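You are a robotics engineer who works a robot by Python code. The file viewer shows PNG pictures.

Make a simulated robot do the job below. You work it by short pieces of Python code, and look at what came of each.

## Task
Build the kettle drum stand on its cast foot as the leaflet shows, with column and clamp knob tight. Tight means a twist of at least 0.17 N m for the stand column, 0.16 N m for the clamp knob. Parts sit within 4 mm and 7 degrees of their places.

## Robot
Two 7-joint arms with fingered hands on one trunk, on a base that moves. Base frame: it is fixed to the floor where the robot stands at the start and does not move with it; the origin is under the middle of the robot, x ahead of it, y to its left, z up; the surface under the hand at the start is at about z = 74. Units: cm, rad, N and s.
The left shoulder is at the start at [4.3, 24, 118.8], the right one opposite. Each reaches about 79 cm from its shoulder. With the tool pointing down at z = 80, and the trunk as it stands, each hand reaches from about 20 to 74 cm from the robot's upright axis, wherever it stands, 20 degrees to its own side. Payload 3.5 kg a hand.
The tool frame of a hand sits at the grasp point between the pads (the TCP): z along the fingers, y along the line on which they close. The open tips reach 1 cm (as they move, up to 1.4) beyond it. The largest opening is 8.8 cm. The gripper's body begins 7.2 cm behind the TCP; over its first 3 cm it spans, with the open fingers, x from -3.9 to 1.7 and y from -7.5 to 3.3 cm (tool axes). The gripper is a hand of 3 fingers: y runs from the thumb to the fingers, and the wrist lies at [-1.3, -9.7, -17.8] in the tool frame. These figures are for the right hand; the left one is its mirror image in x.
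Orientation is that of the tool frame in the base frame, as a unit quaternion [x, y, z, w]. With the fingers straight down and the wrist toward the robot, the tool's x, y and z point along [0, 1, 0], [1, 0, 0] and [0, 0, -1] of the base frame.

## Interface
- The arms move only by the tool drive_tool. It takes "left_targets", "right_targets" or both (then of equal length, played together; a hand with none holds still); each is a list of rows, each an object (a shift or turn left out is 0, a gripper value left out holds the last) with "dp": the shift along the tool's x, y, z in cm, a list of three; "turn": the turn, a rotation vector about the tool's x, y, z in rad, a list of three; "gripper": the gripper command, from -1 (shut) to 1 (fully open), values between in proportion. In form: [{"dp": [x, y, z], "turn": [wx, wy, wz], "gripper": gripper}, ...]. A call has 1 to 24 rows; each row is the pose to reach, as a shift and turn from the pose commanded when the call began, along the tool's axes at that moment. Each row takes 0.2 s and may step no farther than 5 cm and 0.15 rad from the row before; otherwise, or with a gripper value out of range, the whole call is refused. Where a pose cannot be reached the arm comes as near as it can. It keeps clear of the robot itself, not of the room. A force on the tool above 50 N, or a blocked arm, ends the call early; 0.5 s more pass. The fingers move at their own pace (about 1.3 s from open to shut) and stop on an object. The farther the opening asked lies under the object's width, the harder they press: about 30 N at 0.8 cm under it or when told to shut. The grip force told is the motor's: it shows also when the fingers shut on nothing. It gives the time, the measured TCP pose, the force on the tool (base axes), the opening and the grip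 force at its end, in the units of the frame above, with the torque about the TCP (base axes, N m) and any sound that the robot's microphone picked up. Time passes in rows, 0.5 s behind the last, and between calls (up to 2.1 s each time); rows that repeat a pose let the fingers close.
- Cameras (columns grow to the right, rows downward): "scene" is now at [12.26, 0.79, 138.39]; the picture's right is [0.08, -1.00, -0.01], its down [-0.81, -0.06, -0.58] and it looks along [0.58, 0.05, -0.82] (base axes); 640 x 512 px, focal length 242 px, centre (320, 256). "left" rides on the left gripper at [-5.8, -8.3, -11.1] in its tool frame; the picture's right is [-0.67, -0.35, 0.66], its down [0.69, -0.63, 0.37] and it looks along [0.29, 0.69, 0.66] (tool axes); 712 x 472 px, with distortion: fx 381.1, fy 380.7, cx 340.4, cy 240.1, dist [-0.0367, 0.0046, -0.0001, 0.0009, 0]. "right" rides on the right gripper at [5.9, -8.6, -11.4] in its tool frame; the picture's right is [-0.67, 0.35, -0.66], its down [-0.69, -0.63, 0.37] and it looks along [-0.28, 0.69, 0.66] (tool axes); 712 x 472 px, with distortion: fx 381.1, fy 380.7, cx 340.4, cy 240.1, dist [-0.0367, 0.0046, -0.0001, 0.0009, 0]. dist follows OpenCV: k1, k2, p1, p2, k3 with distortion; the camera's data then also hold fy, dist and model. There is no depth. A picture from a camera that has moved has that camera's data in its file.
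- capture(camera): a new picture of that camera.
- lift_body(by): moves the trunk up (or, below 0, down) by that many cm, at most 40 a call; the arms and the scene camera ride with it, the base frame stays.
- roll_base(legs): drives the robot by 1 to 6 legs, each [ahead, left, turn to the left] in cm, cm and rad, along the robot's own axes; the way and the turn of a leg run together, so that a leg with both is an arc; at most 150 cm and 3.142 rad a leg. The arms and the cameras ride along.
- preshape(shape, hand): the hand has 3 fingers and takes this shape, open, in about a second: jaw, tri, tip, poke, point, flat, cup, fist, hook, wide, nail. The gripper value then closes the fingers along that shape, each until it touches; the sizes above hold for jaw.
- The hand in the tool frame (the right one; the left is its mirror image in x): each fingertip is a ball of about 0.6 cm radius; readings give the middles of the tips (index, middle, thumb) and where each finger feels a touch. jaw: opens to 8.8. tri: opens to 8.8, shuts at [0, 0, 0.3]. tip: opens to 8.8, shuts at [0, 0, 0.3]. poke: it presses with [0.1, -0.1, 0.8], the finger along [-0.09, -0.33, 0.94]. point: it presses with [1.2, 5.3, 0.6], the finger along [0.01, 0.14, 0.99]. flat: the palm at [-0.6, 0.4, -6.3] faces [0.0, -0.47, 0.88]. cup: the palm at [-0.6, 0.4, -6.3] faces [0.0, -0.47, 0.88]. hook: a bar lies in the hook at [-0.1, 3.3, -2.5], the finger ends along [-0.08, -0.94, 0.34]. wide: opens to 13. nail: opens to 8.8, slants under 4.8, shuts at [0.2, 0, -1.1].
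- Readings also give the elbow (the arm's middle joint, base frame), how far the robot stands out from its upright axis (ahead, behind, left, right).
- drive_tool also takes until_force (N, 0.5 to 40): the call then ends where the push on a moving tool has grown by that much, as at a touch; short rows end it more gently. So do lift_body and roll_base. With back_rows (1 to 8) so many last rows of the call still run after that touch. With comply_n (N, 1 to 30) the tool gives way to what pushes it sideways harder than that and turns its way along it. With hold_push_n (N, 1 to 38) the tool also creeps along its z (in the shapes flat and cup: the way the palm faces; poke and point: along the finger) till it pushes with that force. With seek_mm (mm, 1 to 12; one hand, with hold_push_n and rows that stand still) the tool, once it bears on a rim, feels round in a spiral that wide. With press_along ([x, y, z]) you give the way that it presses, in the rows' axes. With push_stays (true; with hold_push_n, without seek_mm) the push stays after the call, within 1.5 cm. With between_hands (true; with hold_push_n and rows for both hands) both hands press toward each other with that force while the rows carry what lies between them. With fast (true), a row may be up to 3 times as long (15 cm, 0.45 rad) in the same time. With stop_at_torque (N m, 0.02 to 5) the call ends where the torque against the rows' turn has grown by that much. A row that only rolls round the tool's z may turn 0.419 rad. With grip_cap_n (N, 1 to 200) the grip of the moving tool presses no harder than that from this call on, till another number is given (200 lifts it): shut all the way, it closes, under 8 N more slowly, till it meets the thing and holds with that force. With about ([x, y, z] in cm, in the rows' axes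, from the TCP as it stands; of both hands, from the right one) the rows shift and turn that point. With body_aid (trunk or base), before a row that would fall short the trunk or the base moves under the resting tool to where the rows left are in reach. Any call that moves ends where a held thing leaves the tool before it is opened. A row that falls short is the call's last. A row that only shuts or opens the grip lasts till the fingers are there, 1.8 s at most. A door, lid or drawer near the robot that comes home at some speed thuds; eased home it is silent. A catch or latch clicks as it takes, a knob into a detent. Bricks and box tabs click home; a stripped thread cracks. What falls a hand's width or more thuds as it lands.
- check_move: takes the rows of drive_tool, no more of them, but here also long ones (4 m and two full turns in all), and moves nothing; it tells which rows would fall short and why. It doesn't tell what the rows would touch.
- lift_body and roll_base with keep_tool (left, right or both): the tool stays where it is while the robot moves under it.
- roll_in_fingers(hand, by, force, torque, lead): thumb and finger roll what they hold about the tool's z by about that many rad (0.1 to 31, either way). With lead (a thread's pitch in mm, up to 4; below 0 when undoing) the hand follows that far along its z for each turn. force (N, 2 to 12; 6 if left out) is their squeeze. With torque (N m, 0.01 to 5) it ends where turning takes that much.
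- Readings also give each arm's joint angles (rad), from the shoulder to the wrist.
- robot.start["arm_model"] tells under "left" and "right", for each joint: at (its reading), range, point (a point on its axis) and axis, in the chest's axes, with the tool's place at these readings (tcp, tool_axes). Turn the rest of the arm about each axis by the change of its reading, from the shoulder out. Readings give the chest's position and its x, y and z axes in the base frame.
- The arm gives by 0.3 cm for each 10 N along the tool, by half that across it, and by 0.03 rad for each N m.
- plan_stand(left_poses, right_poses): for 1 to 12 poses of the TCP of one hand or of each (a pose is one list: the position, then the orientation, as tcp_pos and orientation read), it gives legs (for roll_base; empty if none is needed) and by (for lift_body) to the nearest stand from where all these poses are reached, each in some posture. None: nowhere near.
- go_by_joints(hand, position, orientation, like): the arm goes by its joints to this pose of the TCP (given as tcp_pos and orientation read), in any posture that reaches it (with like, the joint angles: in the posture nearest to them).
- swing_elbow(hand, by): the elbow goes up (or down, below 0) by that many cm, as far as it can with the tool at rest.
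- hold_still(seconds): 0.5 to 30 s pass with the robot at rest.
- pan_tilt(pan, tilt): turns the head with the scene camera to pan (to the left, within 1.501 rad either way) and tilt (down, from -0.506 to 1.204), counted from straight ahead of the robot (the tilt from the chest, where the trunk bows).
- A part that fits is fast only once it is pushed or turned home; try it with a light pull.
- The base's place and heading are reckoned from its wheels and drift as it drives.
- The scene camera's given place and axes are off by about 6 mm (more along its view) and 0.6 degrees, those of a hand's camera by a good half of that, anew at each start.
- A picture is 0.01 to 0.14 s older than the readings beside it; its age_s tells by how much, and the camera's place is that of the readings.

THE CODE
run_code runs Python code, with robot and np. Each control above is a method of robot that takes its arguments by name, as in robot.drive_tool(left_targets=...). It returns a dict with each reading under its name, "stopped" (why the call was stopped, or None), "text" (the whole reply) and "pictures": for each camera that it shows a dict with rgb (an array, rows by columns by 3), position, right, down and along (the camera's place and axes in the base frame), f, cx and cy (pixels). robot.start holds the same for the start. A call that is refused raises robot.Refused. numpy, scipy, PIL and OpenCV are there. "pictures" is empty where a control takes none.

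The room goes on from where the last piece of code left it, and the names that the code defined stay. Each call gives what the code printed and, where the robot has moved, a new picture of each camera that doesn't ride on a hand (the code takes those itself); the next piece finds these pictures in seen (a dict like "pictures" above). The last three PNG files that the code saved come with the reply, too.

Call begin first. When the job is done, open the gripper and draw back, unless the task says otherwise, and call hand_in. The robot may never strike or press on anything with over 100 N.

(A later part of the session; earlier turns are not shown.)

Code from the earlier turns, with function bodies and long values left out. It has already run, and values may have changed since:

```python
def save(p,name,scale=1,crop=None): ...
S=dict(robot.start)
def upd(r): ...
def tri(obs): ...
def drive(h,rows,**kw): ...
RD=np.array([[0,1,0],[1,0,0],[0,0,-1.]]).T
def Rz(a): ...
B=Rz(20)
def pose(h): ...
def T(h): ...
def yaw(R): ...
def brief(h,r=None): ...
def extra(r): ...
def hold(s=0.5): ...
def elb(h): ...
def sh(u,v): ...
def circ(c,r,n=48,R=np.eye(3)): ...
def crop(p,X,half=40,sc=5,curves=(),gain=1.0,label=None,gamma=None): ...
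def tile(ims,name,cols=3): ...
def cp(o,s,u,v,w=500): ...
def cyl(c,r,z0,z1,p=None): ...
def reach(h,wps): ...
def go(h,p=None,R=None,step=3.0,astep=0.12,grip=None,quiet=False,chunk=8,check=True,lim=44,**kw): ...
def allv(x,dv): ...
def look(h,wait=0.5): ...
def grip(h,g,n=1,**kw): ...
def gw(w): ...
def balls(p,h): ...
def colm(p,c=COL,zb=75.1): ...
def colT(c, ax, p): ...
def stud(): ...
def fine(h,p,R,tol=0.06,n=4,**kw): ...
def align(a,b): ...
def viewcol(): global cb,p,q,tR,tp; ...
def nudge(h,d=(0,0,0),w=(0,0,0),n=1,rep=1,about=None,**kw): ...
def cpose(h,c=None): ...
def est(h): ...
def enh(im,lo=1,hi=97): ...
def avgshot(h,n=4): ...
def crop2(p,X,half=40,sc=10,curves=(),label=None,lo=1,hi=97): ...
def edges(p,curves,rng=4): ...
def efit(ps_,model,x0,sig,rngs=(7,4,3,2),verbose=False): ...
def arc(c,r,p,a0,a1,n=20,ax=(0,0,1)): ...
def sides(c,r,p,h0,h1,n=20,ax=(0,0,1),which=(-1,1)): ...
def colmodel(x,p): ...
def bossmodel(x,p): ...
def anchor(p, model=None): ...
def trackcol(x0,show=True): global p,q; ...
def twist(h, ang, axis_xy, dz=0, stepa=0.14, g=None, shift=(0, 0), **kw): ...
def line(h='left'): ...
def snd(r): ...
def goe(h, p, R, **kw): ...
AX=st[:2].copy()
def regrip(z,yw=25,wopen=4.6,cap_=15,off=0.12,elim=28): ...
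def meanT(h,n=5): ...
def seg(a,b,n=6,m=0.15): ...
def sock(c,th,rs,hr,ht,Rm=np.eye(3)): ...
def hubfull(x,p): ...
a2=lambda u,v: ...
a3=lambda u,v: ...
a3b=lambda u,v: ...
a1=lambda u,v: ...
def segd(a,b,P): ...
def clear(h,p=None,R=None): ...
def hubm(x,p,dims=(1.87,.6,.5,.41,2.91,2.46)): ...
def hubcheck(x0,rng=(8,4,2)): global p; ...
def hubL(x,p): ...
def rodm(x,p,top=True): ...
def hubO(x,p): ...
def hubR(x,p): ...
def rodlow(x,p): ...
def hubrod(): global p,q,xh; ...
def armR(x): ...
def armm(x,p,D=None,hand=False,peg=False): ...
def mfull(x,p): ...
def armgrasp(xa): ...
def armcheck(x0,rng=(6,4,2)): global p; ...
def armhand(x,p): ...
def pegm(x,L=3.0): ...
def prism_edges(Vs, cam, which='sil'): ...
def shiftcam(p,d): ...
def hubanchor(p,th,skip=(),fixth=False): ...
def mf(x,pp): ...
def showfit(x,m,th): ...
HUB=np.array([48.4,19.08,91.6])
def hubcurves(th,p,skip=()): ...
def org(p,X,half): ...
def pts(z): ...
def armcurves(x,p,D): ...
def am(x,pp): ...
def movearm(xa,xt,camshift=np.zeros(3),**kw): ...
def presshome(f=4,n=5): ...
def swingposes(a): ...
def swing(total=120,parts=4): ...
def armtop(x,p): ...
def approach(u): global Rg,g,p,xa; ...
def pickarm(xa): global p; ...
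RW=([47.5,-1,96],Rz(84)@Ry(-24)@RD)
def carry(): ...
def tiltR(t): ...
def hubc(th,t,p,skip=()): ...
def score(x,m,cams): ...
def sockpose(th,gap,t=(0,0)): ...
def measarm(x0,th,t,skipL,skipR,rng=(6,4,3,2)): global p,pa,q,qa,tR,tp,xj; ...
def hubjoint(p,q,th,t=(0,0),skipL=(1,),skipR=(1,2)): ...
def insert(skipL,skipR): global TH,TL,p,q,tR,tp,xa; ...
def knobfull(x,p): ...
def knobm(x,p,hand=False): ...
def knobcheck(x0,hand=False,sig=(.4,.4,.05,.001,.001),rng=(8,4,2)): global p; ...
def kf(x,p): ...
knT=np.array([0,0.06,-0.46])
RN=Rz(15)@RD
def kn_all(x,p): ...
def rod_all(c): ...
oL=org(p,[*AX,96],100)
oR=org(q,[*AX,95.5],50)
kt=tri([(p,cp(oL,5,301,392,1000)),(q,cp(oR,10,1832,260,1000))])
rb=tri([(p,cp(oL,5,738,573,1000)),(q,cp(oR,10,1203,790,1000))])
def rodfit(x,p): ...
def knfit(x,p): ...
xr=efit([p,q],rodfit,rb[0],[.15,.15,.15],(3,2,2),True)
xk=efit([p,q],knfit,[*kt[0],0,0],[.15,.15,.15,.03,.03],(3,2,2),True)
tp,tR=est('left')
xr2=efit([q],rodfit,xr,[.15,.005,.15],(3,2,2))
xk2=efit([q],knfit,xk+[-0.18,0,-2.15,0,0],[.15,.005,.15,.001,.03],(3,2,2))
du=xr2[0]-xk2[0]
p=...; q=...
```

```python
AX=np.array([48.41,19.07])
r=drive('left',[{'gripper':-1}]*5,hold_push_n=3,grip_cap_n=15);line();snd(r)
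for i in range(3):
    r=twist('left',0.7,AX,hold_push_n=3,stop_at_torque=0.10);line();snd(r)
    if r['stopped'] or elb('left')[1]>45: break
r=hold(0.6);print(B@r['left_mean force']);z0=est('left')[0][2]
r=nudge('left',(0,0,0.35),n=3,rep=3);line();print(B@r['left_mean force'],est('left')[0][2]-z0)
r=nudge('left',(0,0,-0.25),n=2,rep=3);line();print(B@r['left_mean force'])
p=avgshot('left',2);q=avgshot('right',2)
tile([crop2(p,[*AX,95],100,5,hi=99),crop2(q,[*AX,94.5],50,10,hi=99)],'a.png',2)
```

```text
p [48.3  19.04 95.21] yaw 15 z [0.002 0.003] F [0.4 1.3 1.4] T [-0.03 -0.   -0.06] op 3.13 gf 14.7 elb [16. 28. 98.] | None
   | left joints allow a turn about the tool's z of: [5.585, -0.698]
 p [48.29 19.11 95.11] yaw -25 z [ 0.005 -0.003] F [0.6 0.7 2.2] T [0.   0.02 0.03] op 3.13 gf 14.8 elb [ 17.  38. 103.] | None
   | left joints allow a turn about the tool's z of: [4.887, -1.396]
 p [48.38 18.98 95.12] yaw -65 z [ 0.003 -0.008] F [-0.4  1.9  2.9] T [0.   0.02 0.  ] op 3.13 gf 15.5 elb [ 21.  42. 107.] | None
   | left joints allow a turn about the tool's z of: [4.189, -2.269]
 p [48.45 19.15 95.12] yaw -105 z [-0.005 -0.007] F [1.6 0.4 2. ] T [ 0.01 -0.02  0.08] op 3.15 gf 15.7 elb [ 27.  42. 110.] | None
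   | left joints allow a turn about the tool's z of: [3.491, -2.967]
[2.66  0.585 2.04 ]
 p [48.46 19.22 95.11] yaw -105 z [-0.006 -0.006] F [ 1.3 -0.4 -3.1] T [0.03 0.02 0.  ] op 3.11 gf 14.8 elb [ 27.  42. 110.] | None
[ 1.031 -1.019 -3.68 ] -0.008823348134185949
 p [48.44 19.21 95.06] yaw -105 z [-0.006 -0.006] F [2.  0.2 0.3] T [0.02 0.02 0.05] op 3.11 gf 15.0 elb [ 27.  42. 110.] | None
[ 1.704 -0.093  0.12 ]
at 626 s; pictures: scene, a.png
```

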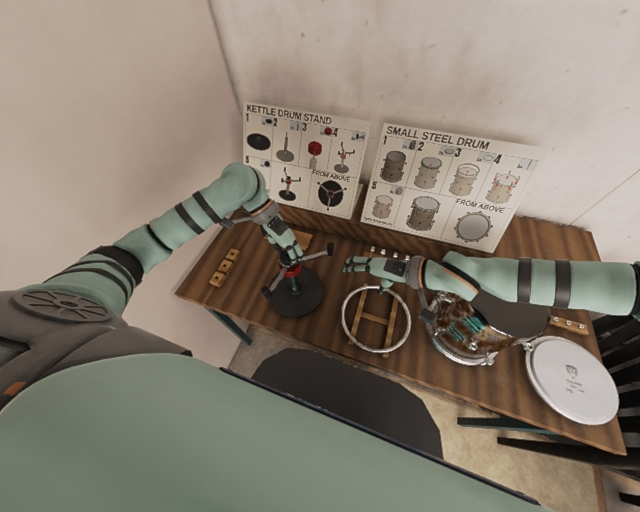

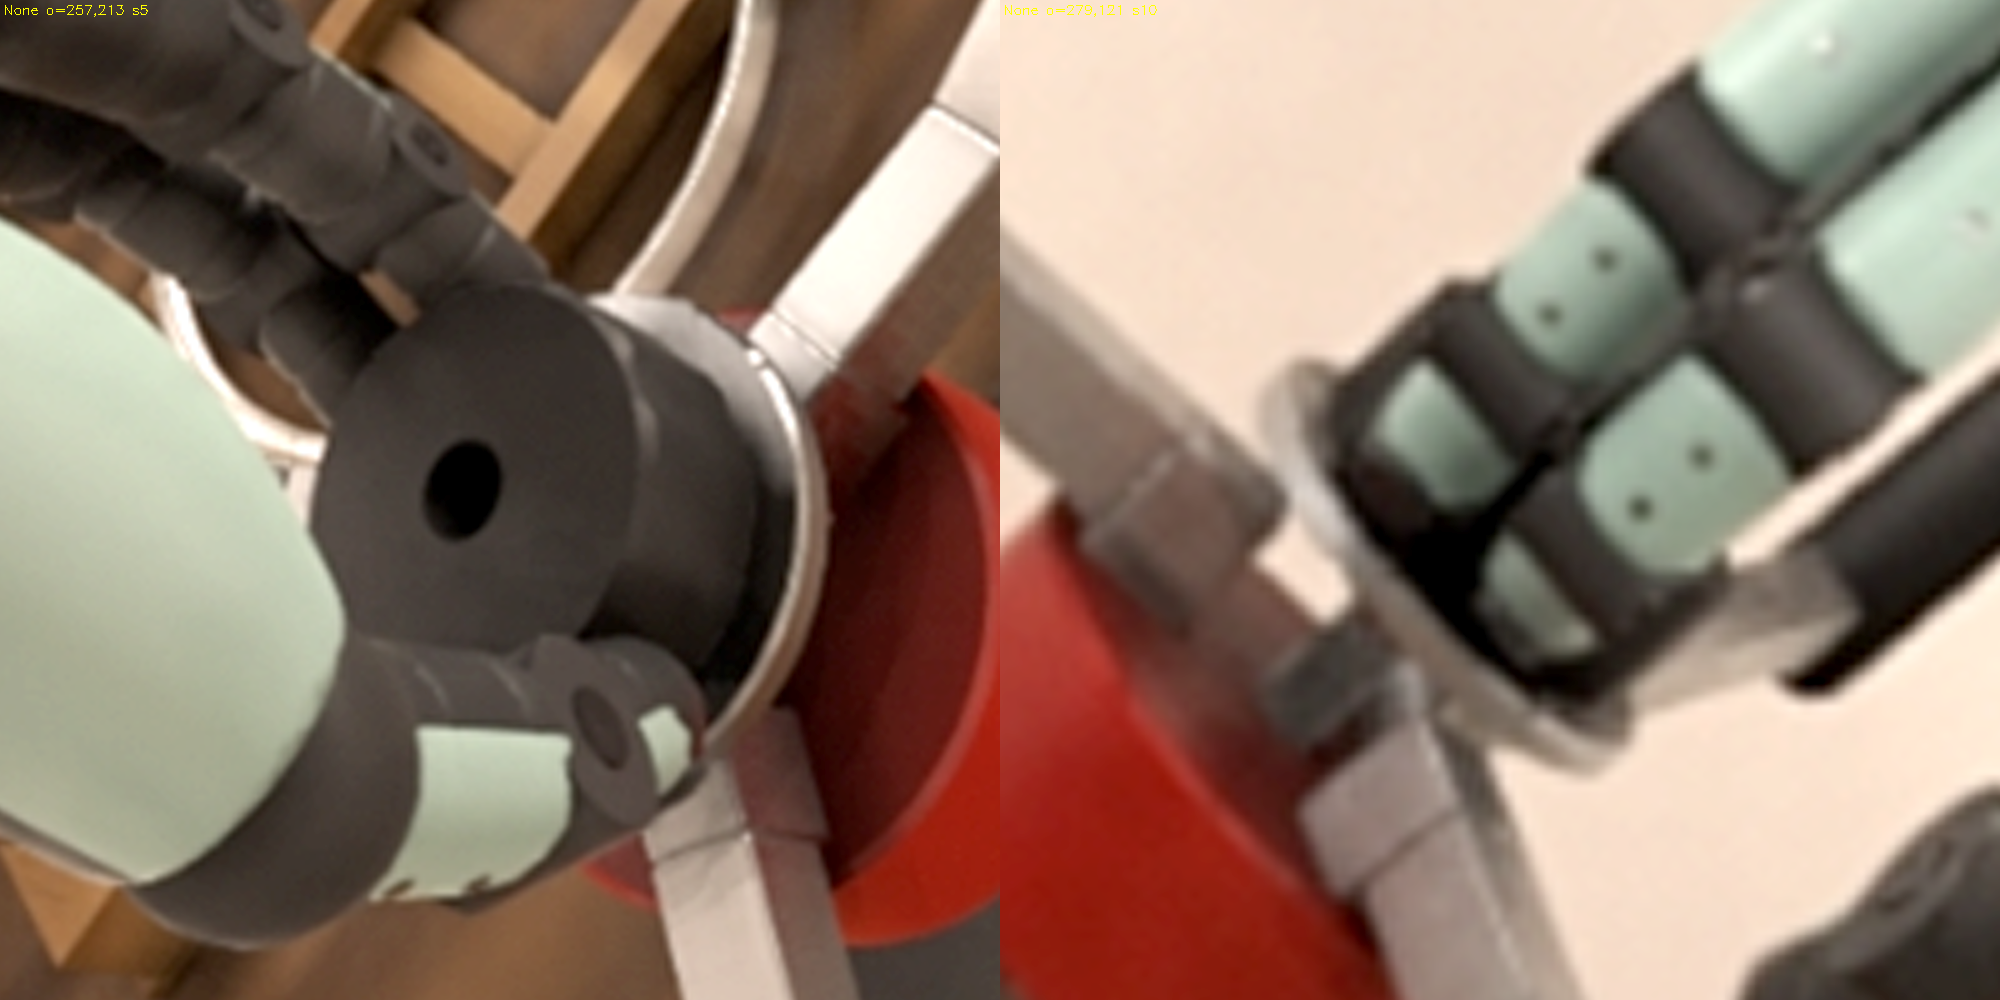

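```python
go('right',[47.5,-3,96],RW[1],quiet=True)
def regripK(z,yw=20,cap_=16,elim=27):
    grip('left',gw(5.0),2)
    R=Rz(yw)@RD;tg=np.r_[AX,z]-R@[0,0.08,0]
    goe('left',tg,R)
    if elb('left')[1]>elim: upd(robot.swing_elbow(hand='left',by=-2))
    e=tg-est('left')[0]
    if np.linalg.norm(e)>0.1: nudge('left',e)
    return drive('left',[{'gripper':gw(w)} for w in (4.4,3.9,3.4)]+[{'gripper':-1}]*3,grip_cap_n=cap_)
def knobz(z):
    global q
    q=avgshot('right',2)
    hm=lambda x,pp:[arc(np.array(x)-[0,0,2.5],2.93,pp,-55,55,24)]+sides(np.array(x),1.4,pp,-10,-4,12)
    xh_=efit([q],hm,HUB,[.2,.005,.2],(5,3,2))
    m=lambda x,pp:[arc(np.r_[xh_[:2],x[0]],1.78,pp,140,220,14)]
    x=efit([q],m,[z+xh_[2]-HUB[2]],[.3],(3,2,2));return x[0]-xh_[2]+HUB[2]
zk=95.55
for k in range(6):
    r=regripK(zk-0.42);line();zm=knobz(zk);print('   knob top',round(zm,2),'expected',round(zk,2))
    r=twist('left',2.1,AX,dz=-0.04,stop_at_torque=0.09,stepa=0.12);line();snd(r) if r['stopped'] else None
    zk-=0.042
    if r['stopped'] or elb('left')[1]>46 or T('left')[2]>0.09: break
tile([crop2(q,[*AX,94.5],50,10,hi=99)],'a.png',1)
```

```text
p [48.4  19.13 95.08] yaw 20 z [-0.001  0.   ] F [-1.5 -0.1  0.2] T [ 0.01  0.03 -0.02] op 3.11 gf 16.3 elb [16. 27. 98.] | None
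   knob top 95.49 expected 95.55
 p [48.5  19.11 95.11] yaw -101 z [0.    0.005] F [0.5 1.8 1.3] T [0.03 0.   0.05] op 2.96 gf 15.6 elb [ 26.  41. 109.] | None
 p [48.34 19.05 95.03] yaw 20 z [-0.003 -0.007] F [-2.2 -0.7  0.5] T [0.   0.02 0.  ] op 3.07 gf 16.1 elb [16. 26. 98.] | None
   knob top 95.46 expected 95.51
 p [48.32 19.25 94.86] yaw -101 z [-0.     0.004] F [-0.5 -0.4  0.7] T [-0.01  0.01  0.02] op 2.96 gf 15.8 elb [ 26.  41. 108.] | None
 p [48.41 19.02 95.06] yaw 20 z [ 0.003 -0.001] F [-1.7 -1.5  0.9] T [ 0.05 -0.01  0.04] op 3.16 gf 15.8 elb [16. 25. 97.] | None
   knob top 95.42 expected 95.47
 p [48.25 19.14 95.13] yaw -100 z [-0.005 -0.   ] F [-2.1  1.8  0.8] T [ 0.   -0.03  0.05] op 3.06 gf 16.8 elb [ 26.  40. 108.] | None
 p [48.41 19.08 94.97] yaw 20 z [0.001 0.001] F [-0.7  0.4 -0.1] T [ 0.01 -0.03  0.02] op 3.03 gf 16.7 elb [16. 26. 98.] | None
   knob top 95.38 expected 95.42
 p [48.44 19.08 95.07] yaw -100 z [-0.002 -0.005] F [-1.3  3.3  0.2] T [0.02 0.01 0.05] op 2.96 gf 16.1 elb [ 26.  41. 108.] | None
 p [48.36 19.02 95.01] yaw 20 z [-0.004 -0.001] F [ 0.1 -0.1 -0.8] T [-0.04  0.01 -0.04] op 3.1 gf 11.0 elb [16. 25. 97.] | None
   knob top 95.34 expected 95.38
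 p [48.26 19.19 95.02] yaw -100 z [0.002 0.002] F [-1.   0.2  0.3] T [-0.02 -0.04  0.04] op 2.98 gf 16.2 elb [ 26.  41. 108.] | None
 p [48.39 19.02 94.75] yaw 20 z [-0.001  0.001] F [0.5 0.1 1.1] T [0.01 0.01 0.03] op 2.93 gf 15.5 elb [17. 27. 98.] | None
   knob top 95.3 expected 95.34
 p [48.44 19.15 94.74] yaw -100 z [ 0.001 -0.003] F [-2.8  4.1  0.9] T [0.03 0.03 0.01] op 2.86 gf 16.3 elb [ 26.  41. 109.] | None
at 698 s; pictures: scene, a.png
```

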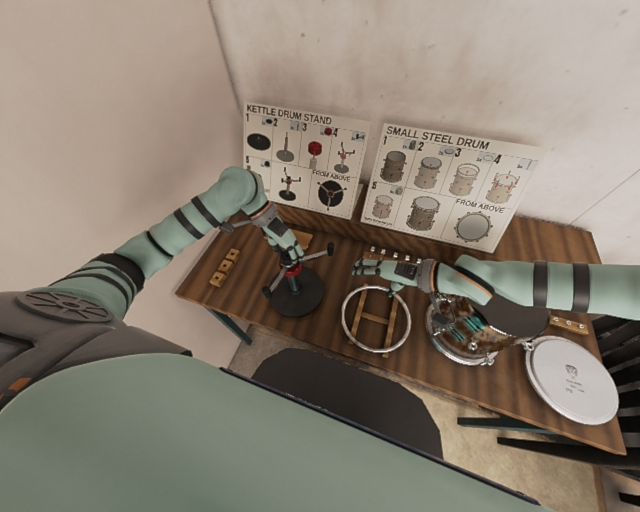

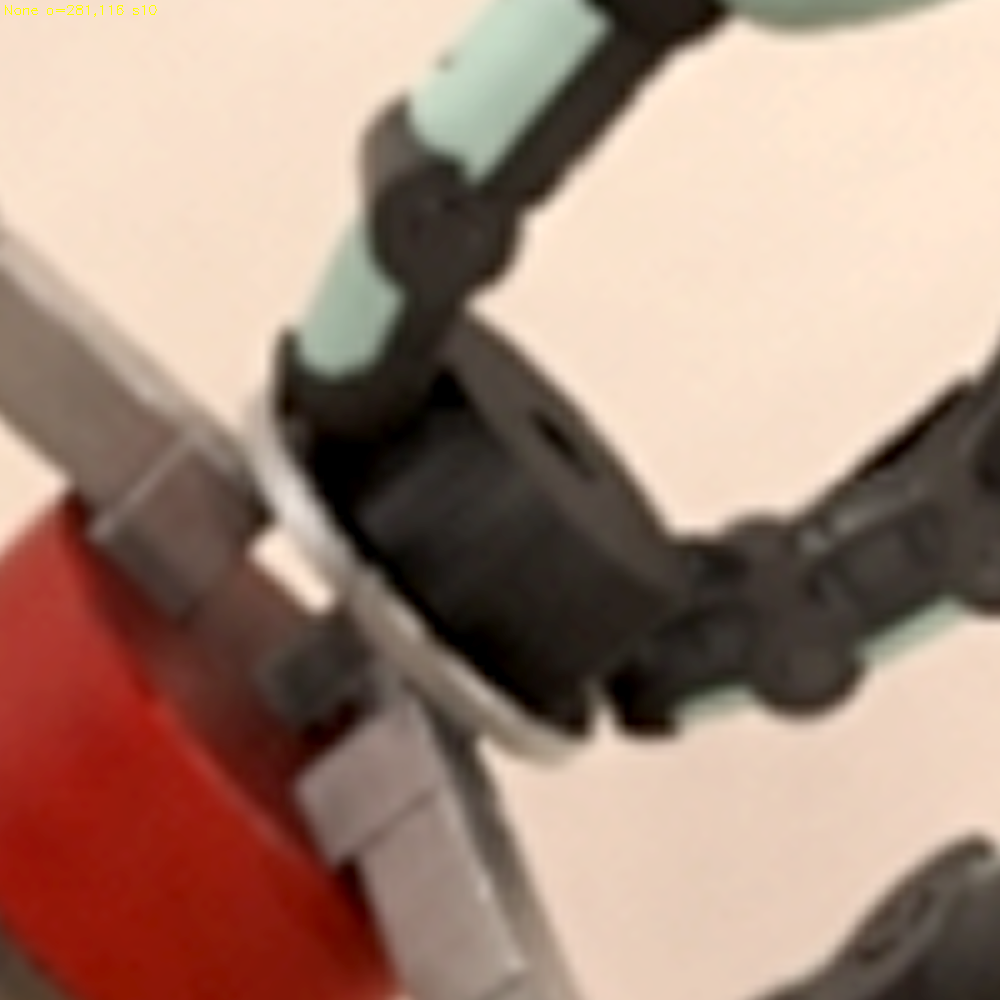

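```python
def strokesK(n):
    global zk,r
    for k in range(n):
        r=regripK(zk-0.42,cap_=18);line();zm=knobz(zk-0.04);print('   knob top',round(zm,2),'expected',round(zk-0.04,2))
        r=twist('left',2.1,AX,dz=-0.04,stop_at_torque=0.09,stepa=0.11);line();snd(r) if r['stopped'] else None
        zk-=0.042
        if r['stopped'] or elb('left')[1]>46 or T('left')[2]>0.1: break
    tile([crop2(q,[*AX,94.5],50,10,hi=99),crop2(avgshot('right',2),[*AX,94.5],100,5,hi=99)],'a.png',2)
strokesK(7)
```

```text
p [48.28 19.21 94.92] yaw 20 z [-0.001  0.001] F [-1.1  0.2 -0.5] T [-0.01  0.04  0.04] op 3.1 gf 18.1 elb [16. 26. 98.] | None
   knob top 95.27 expected 95.26
 p [48.49 19.24 94.88] yaw -100 z [0.003 0.002] F [-2.3  4.   1.8] T [0.01 0.03 0.03] op 2.97 gf 17.8 elb [ 26.  41. 109.] | None
 p [48.4  19.02 94.8 ] yaw 20 z [ 0.003 -0.005] F [-1.4 -0.4 -0.6] T [ 0.02 -0.    0.  ] op 3.04 gf 18.1 elb [16. 26. 98.] | None
   knob top 95.22 expected 95.22
 p [48.27 19.16 94.92] yaw -101 z [-0.007 -0.002] F [-0.9  2.3  0.7] T [ 0.06 -0.01  0.02] op 2.88 gf 17.9 elb [ 25.  40. 108.] | None
 p [48.25 19.14 94.75] yaw 20 z [-0.003  0.001] F [-2.3 -0.  -0.7] T [-0.02 -0.01  0.03] op 3.0 gf 17.6 elb [16. 26. 98.] | None
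   knob top 95.18 expected 95.17
 p [48.56 19.09 94.72] yaw -101 z [0.005 0.001] F [-3.3 -0.9 -0.1] T [0.01 0.   0.04] op 2.95 gf 17.7 elb [ 26.  41. 108.] | None
 p [48.39 19.07 94.72] yaw 20 z [-0.001  0.005] F [-1.5 -1.1 -0.6] T [-0.    0.03  0.  ] op 3.15 gf 18.1 elb [16. 27. 98.] | None
   knob top 95.13 expected 95.13
 p [48.34 19.18 94.79] yaw -100 z [ 0.006 -0.012] F [-1.7  2.9  0.2] T [0.02 0.01 0.  ] op 3.13 gf 17.7 elb [ 26.  41. 109.] | None
 p [48.26 19.11 94.63] yaw 20 z [0.005 0.002] F [-1.4 -1.1 -0.5] T [ 0.   -0.01  0.01] op 3.1 gf 17.7 elb [16. 26. 98.] | None
   knob top 95.08 expected 95.09
 p [48.53 19.18 94.55] yaw -97 z [-0.003 -0.002] F [-1.6  0.6  0.9] T [ 0.   -0.01  0.08] op 3.0 gf 18.0 elb [ 25.  41. 108.] | stopped in row 20 (left hand): the torque grew by the amount asked; the commanded pose is now the measured one
   | left joints allow a turn about the tool's z of: [3.665, -2.793]
at 761 s; pictures: scene, a.png
```

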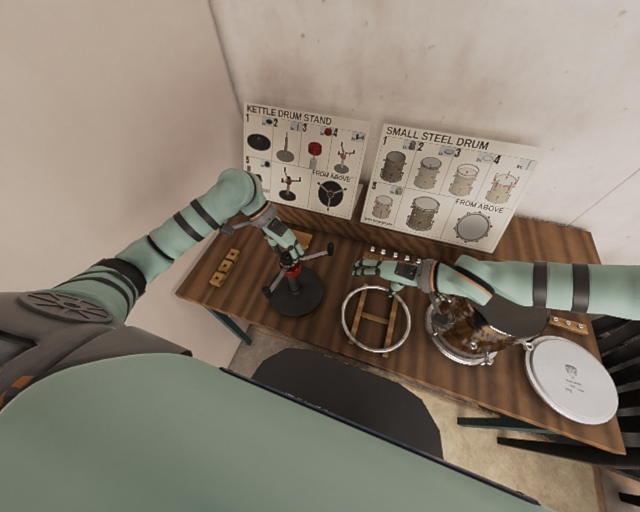

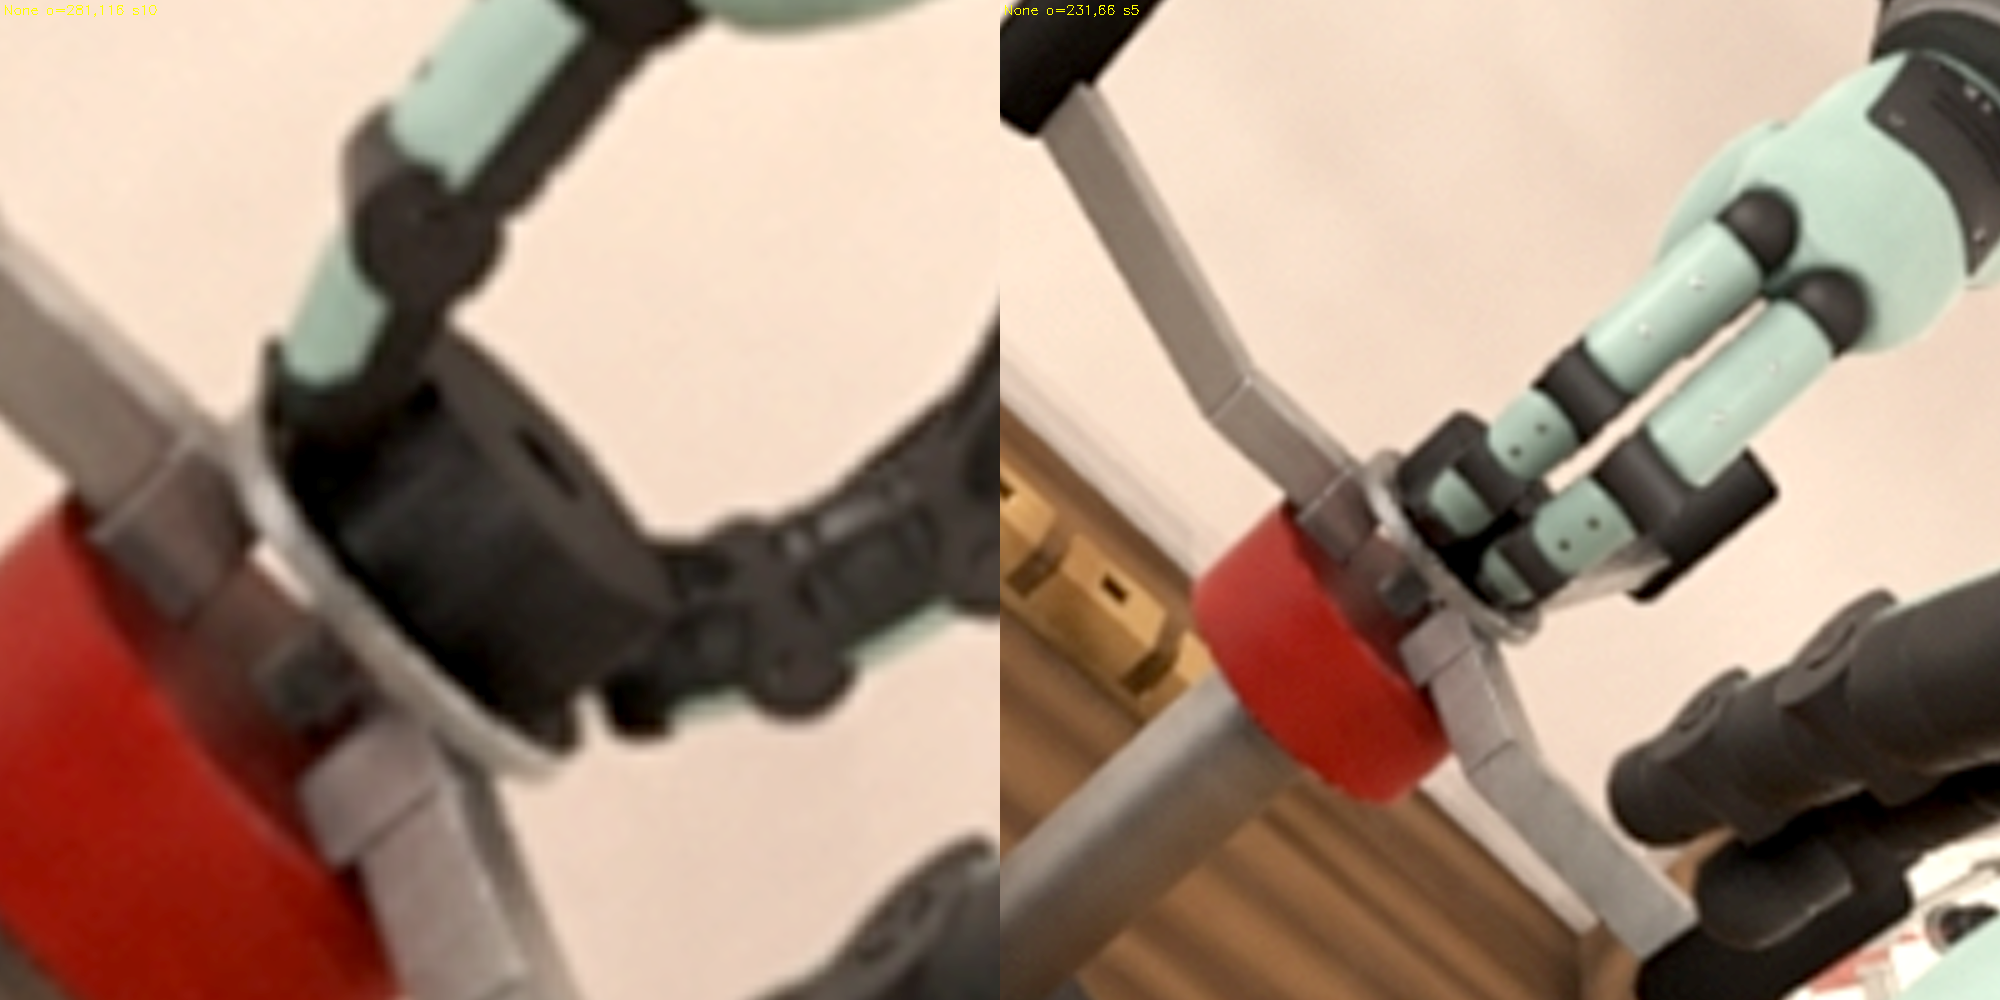

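```python
print('held',meanT('left',4))
r=regripK(95.04-0.42,yw=15,cap_=30);line();print('gripped',meanT('left',4))
qa0=avgshot('right',2)
for i in range(20):
    r=twist('left',0.06,AX,stop_at_torque=0.2);t,f=meanT('left',3);print(i,'yaw %.1f'%yaw(est('left')[1]),t,f.round(1),S['left_gripper_force'],S['left_opening'],r['stopped'])
    if any(w in r['text'] for w in('crack','sound','click')): extra(r)
    if t[2]>0.235: break
t,f=meanT('left',6);print('final',t,f)
q=avgshot('right',2)
tile([crop2(qa0,[*AX,90],150,3,hi=99),crop2(q,[*AX,90],150,3,hi=99)],'a.png',2)
```

```text
held (array([-0.021,  0.027,  0.105]), array([-2.194,  0.106,  1.525]))
 p [48.32 19.09 94.51] yaw 15 z [ 0.002 -0.001] F [-3.2 -1.4  0.2] T [-0.01  0.06 -0.01] op 2.67 gf 29.8 elb [15. 27. 98.] | None
gripped (array([-0.03 , -0.006, -0.077]), array([-2.462, -1.056,  0.225]))
0 yaw 11.6 [-0.021  0.028  0.01 ] [-2.2 -0.3 -0.4] 29.9 2.67 None
1 yaw 8.5 [0.018 0.038 0.187] [-1.7  1.  -0.1] 29.4 2.58 None
2 yaw 5.1 [ 0.004 -0.002  0.243] [-2.7 -0.5  0. ] 29.9 2.57 None
final [-0.002  0.021  0.24 ] [-2.946 -0.044  0.167]
at 782 s; pictures: scene, a.png
```

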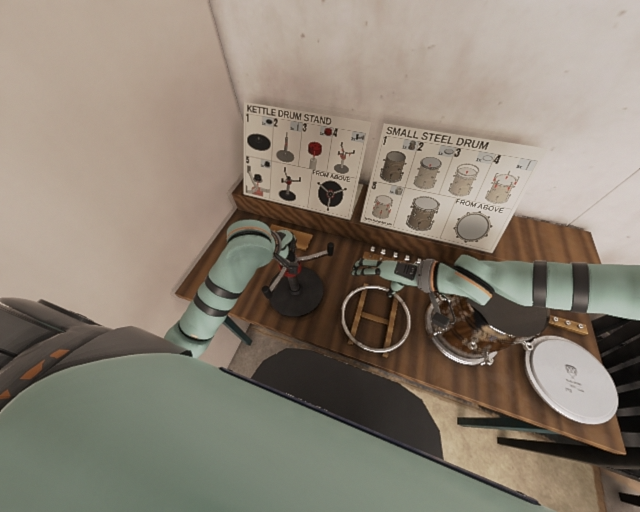

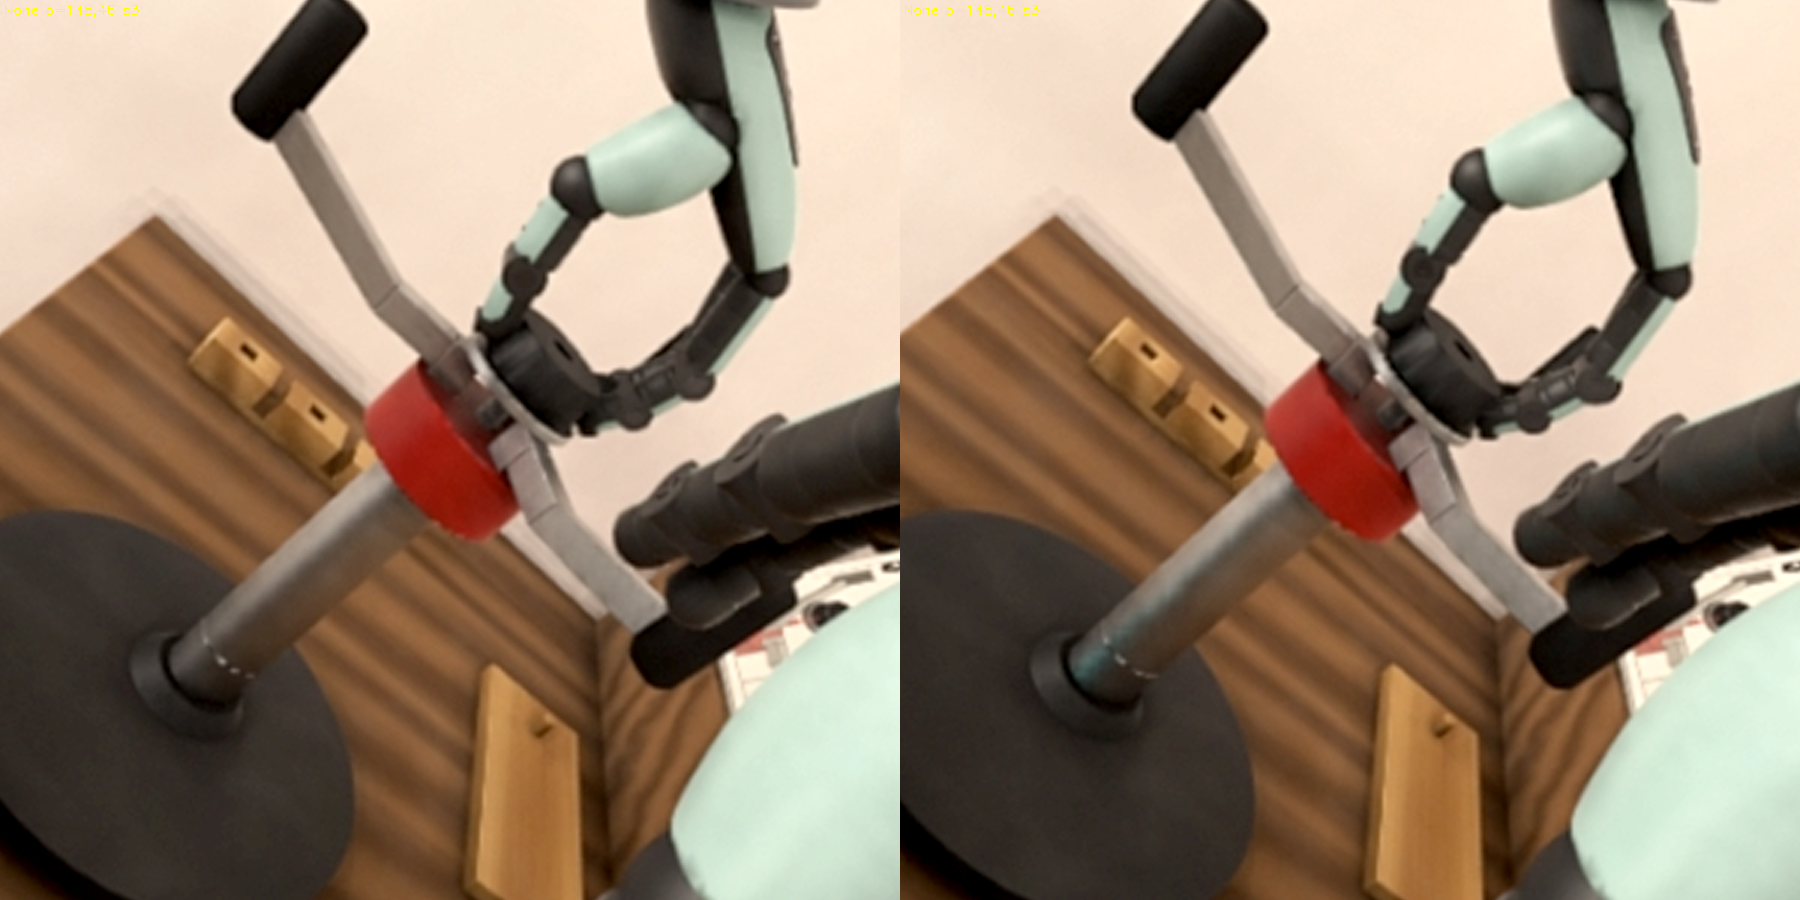

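```python
print(pose('left'))
r=drive('left',[{'gripper':gw(w)} for w in (3.8,4.5,5.2,5.5,5.5)])
print(brief('left'))
p=look('right'); save(p,'a.png',1.5)
```

```text
(array([48.424, 19.2  , 94.65 ]), array([[-0.088,  0.996, -0.001],
       [ 0.996,  0.088,  0.003],
       [ 0.003, -0.   , -1.   ]]))
left p [48.407 18.981 94.75 ] yaw 4.8 z [-0.001  0.003 -1.   ] F [ 0.  -0.4 -0.5] T [-0.009 -0.003 -0.02 ] open 5.3 gf 0.1 elb [15. 29. 99.] stop None
None
at 785 s; pictures: scene, a.png
```

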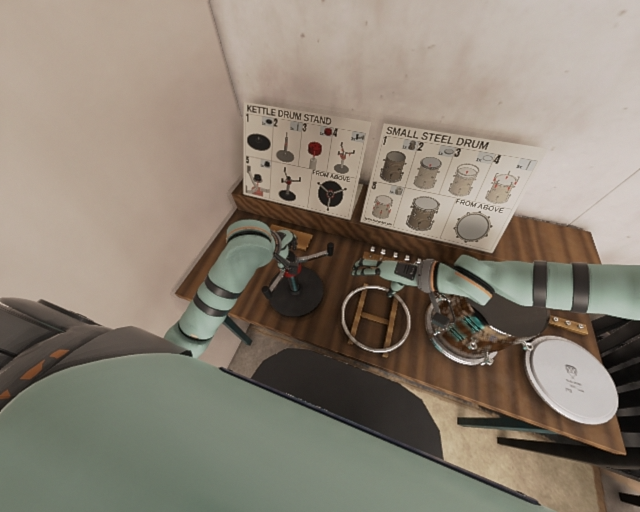

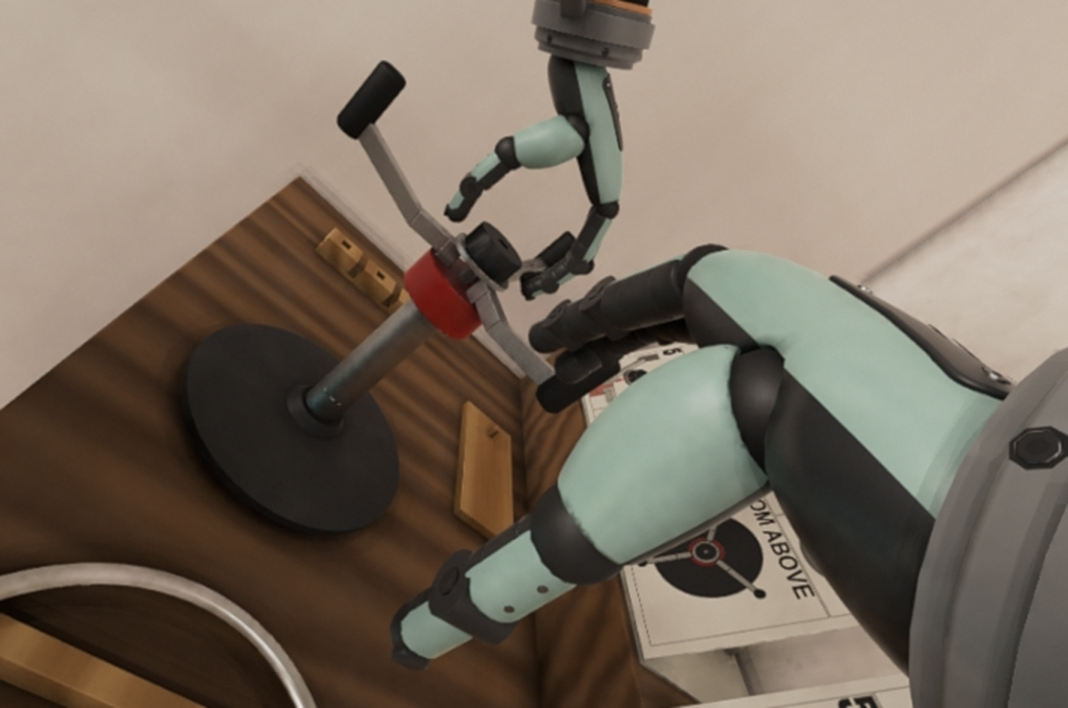

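```python
p0,R0=pose('left')
go('left',[p0[0],p0[1],103],R0,until_force=5)
print(brief('left'))
p=look('right'); save(p,'a.png',1.5)
p=look('left'); save(p,'b.png',1.5)
```

```text
left p [ 48.389  19.177 102.91 ] yaw 4.8 z [-0.001  0.003 -1.   ] F [-0.8  0.  -0.1] T [ 0.012  0.026 -0.01 ] open 5.3 gf 0.2 elb [21. 27. 99.] stop None
   err [-0.018  0.196 -0.09 ] 0.0
left p [ 48.389  19.177 102.91 ] yaw 4.8 z [-0.001  0.003 -1.   ] F [-0.8  0.  -0.1] T [ 0.012  0.026 -0.01 ] open 5.3 gf 0.2 elb [21. 27. 99.] stop None
None
at 790 s; pictures: scene, a.png, b.png
```

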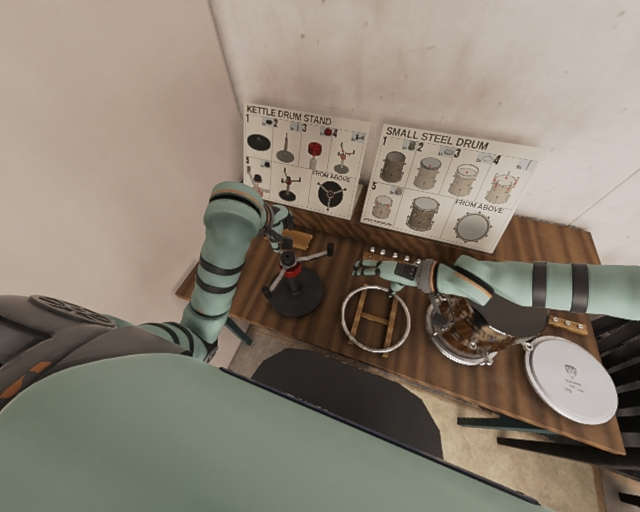

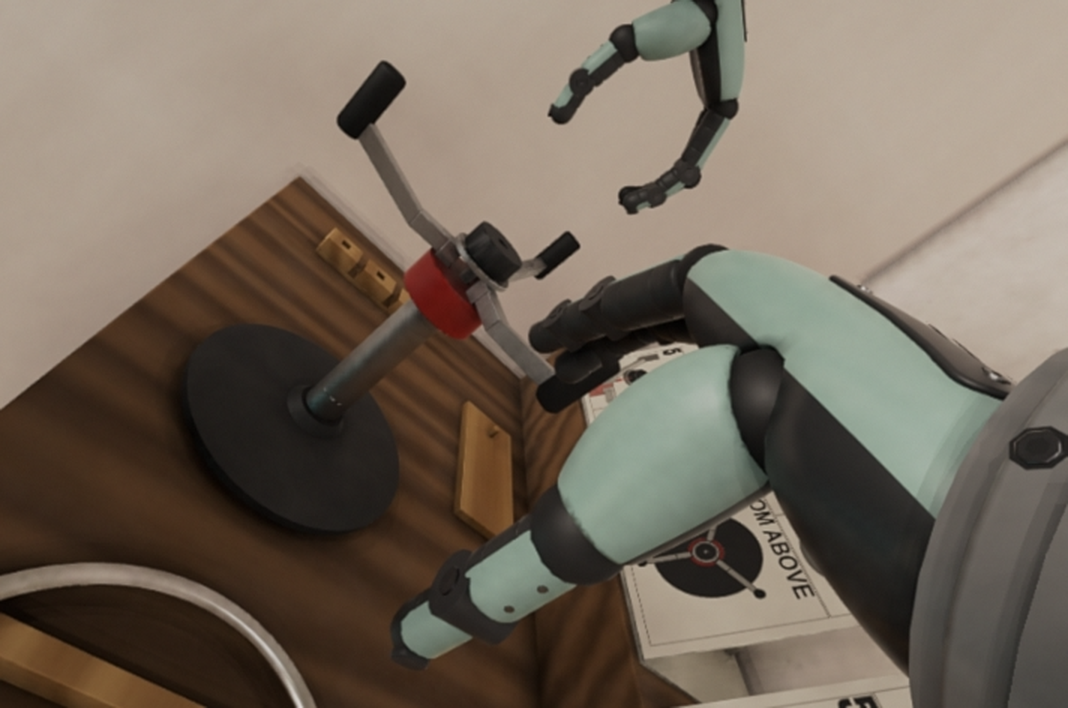

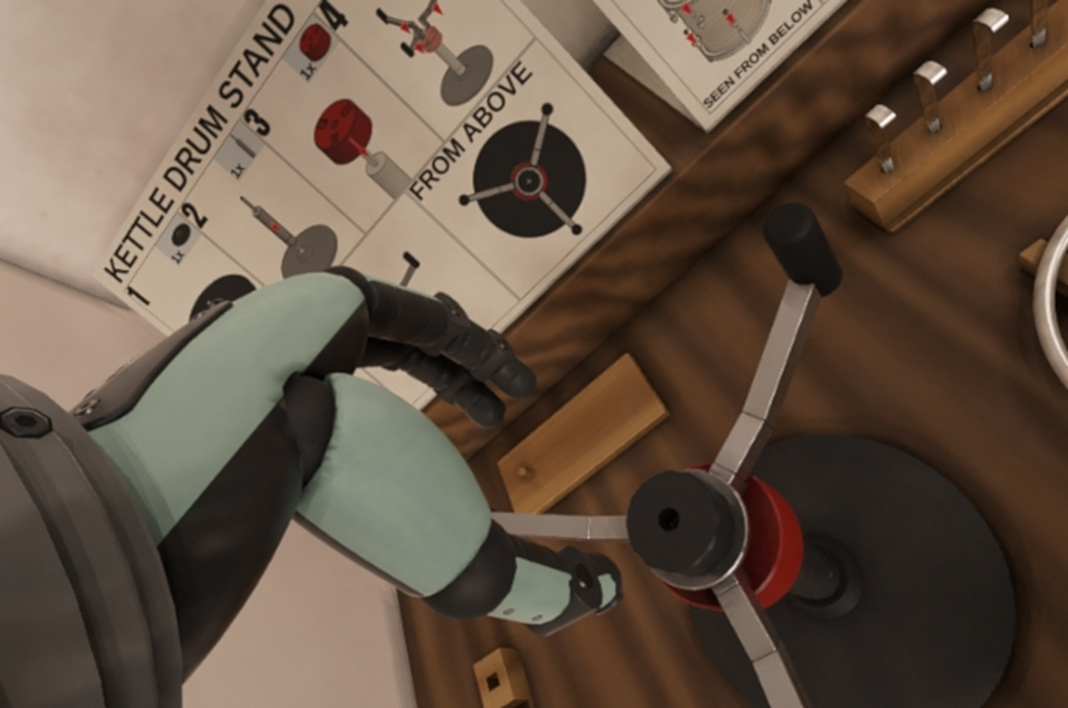

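```python
p0,R0=pose('left')
go('left',[47,24,107],R0,until_force=5)
p=avgshot('left',3); save(p,'b.png',2)
go('left',[47,33,107],R0,until_force=5)
p=avgshot('left',3); save(p,'c.png',2)
pr=avgshot('right',4); save(pr,'a.png',2)
```

```text
left p [ 47.061  24.025 106.91 ] yaw 4.8 z [-0.001  0.003 -1.   ] F [ 0.4 -0.2 -0.7] T [-0.02   0.025 -0.01 ] open 5.3 gf 0.0 elb [ 23.  38. 104.] stop None
   err [ 0.061  0.025 -0.09 ] 0.0
left p [ 47.006  32.859 106.86 ] yaw 4.8 z [-0.001  0.003 -1.   ] F [-0.   0.4  0.4] T [-0.004  0.041  0.04 ] open 5.3 gf 0.1 elb [ 18.  40. 105.] stop None
   err [ 0.006 -0.141 -0.14 ] 0.0
at 798 s; pictures: scene, b.png, c.png, a.png
```

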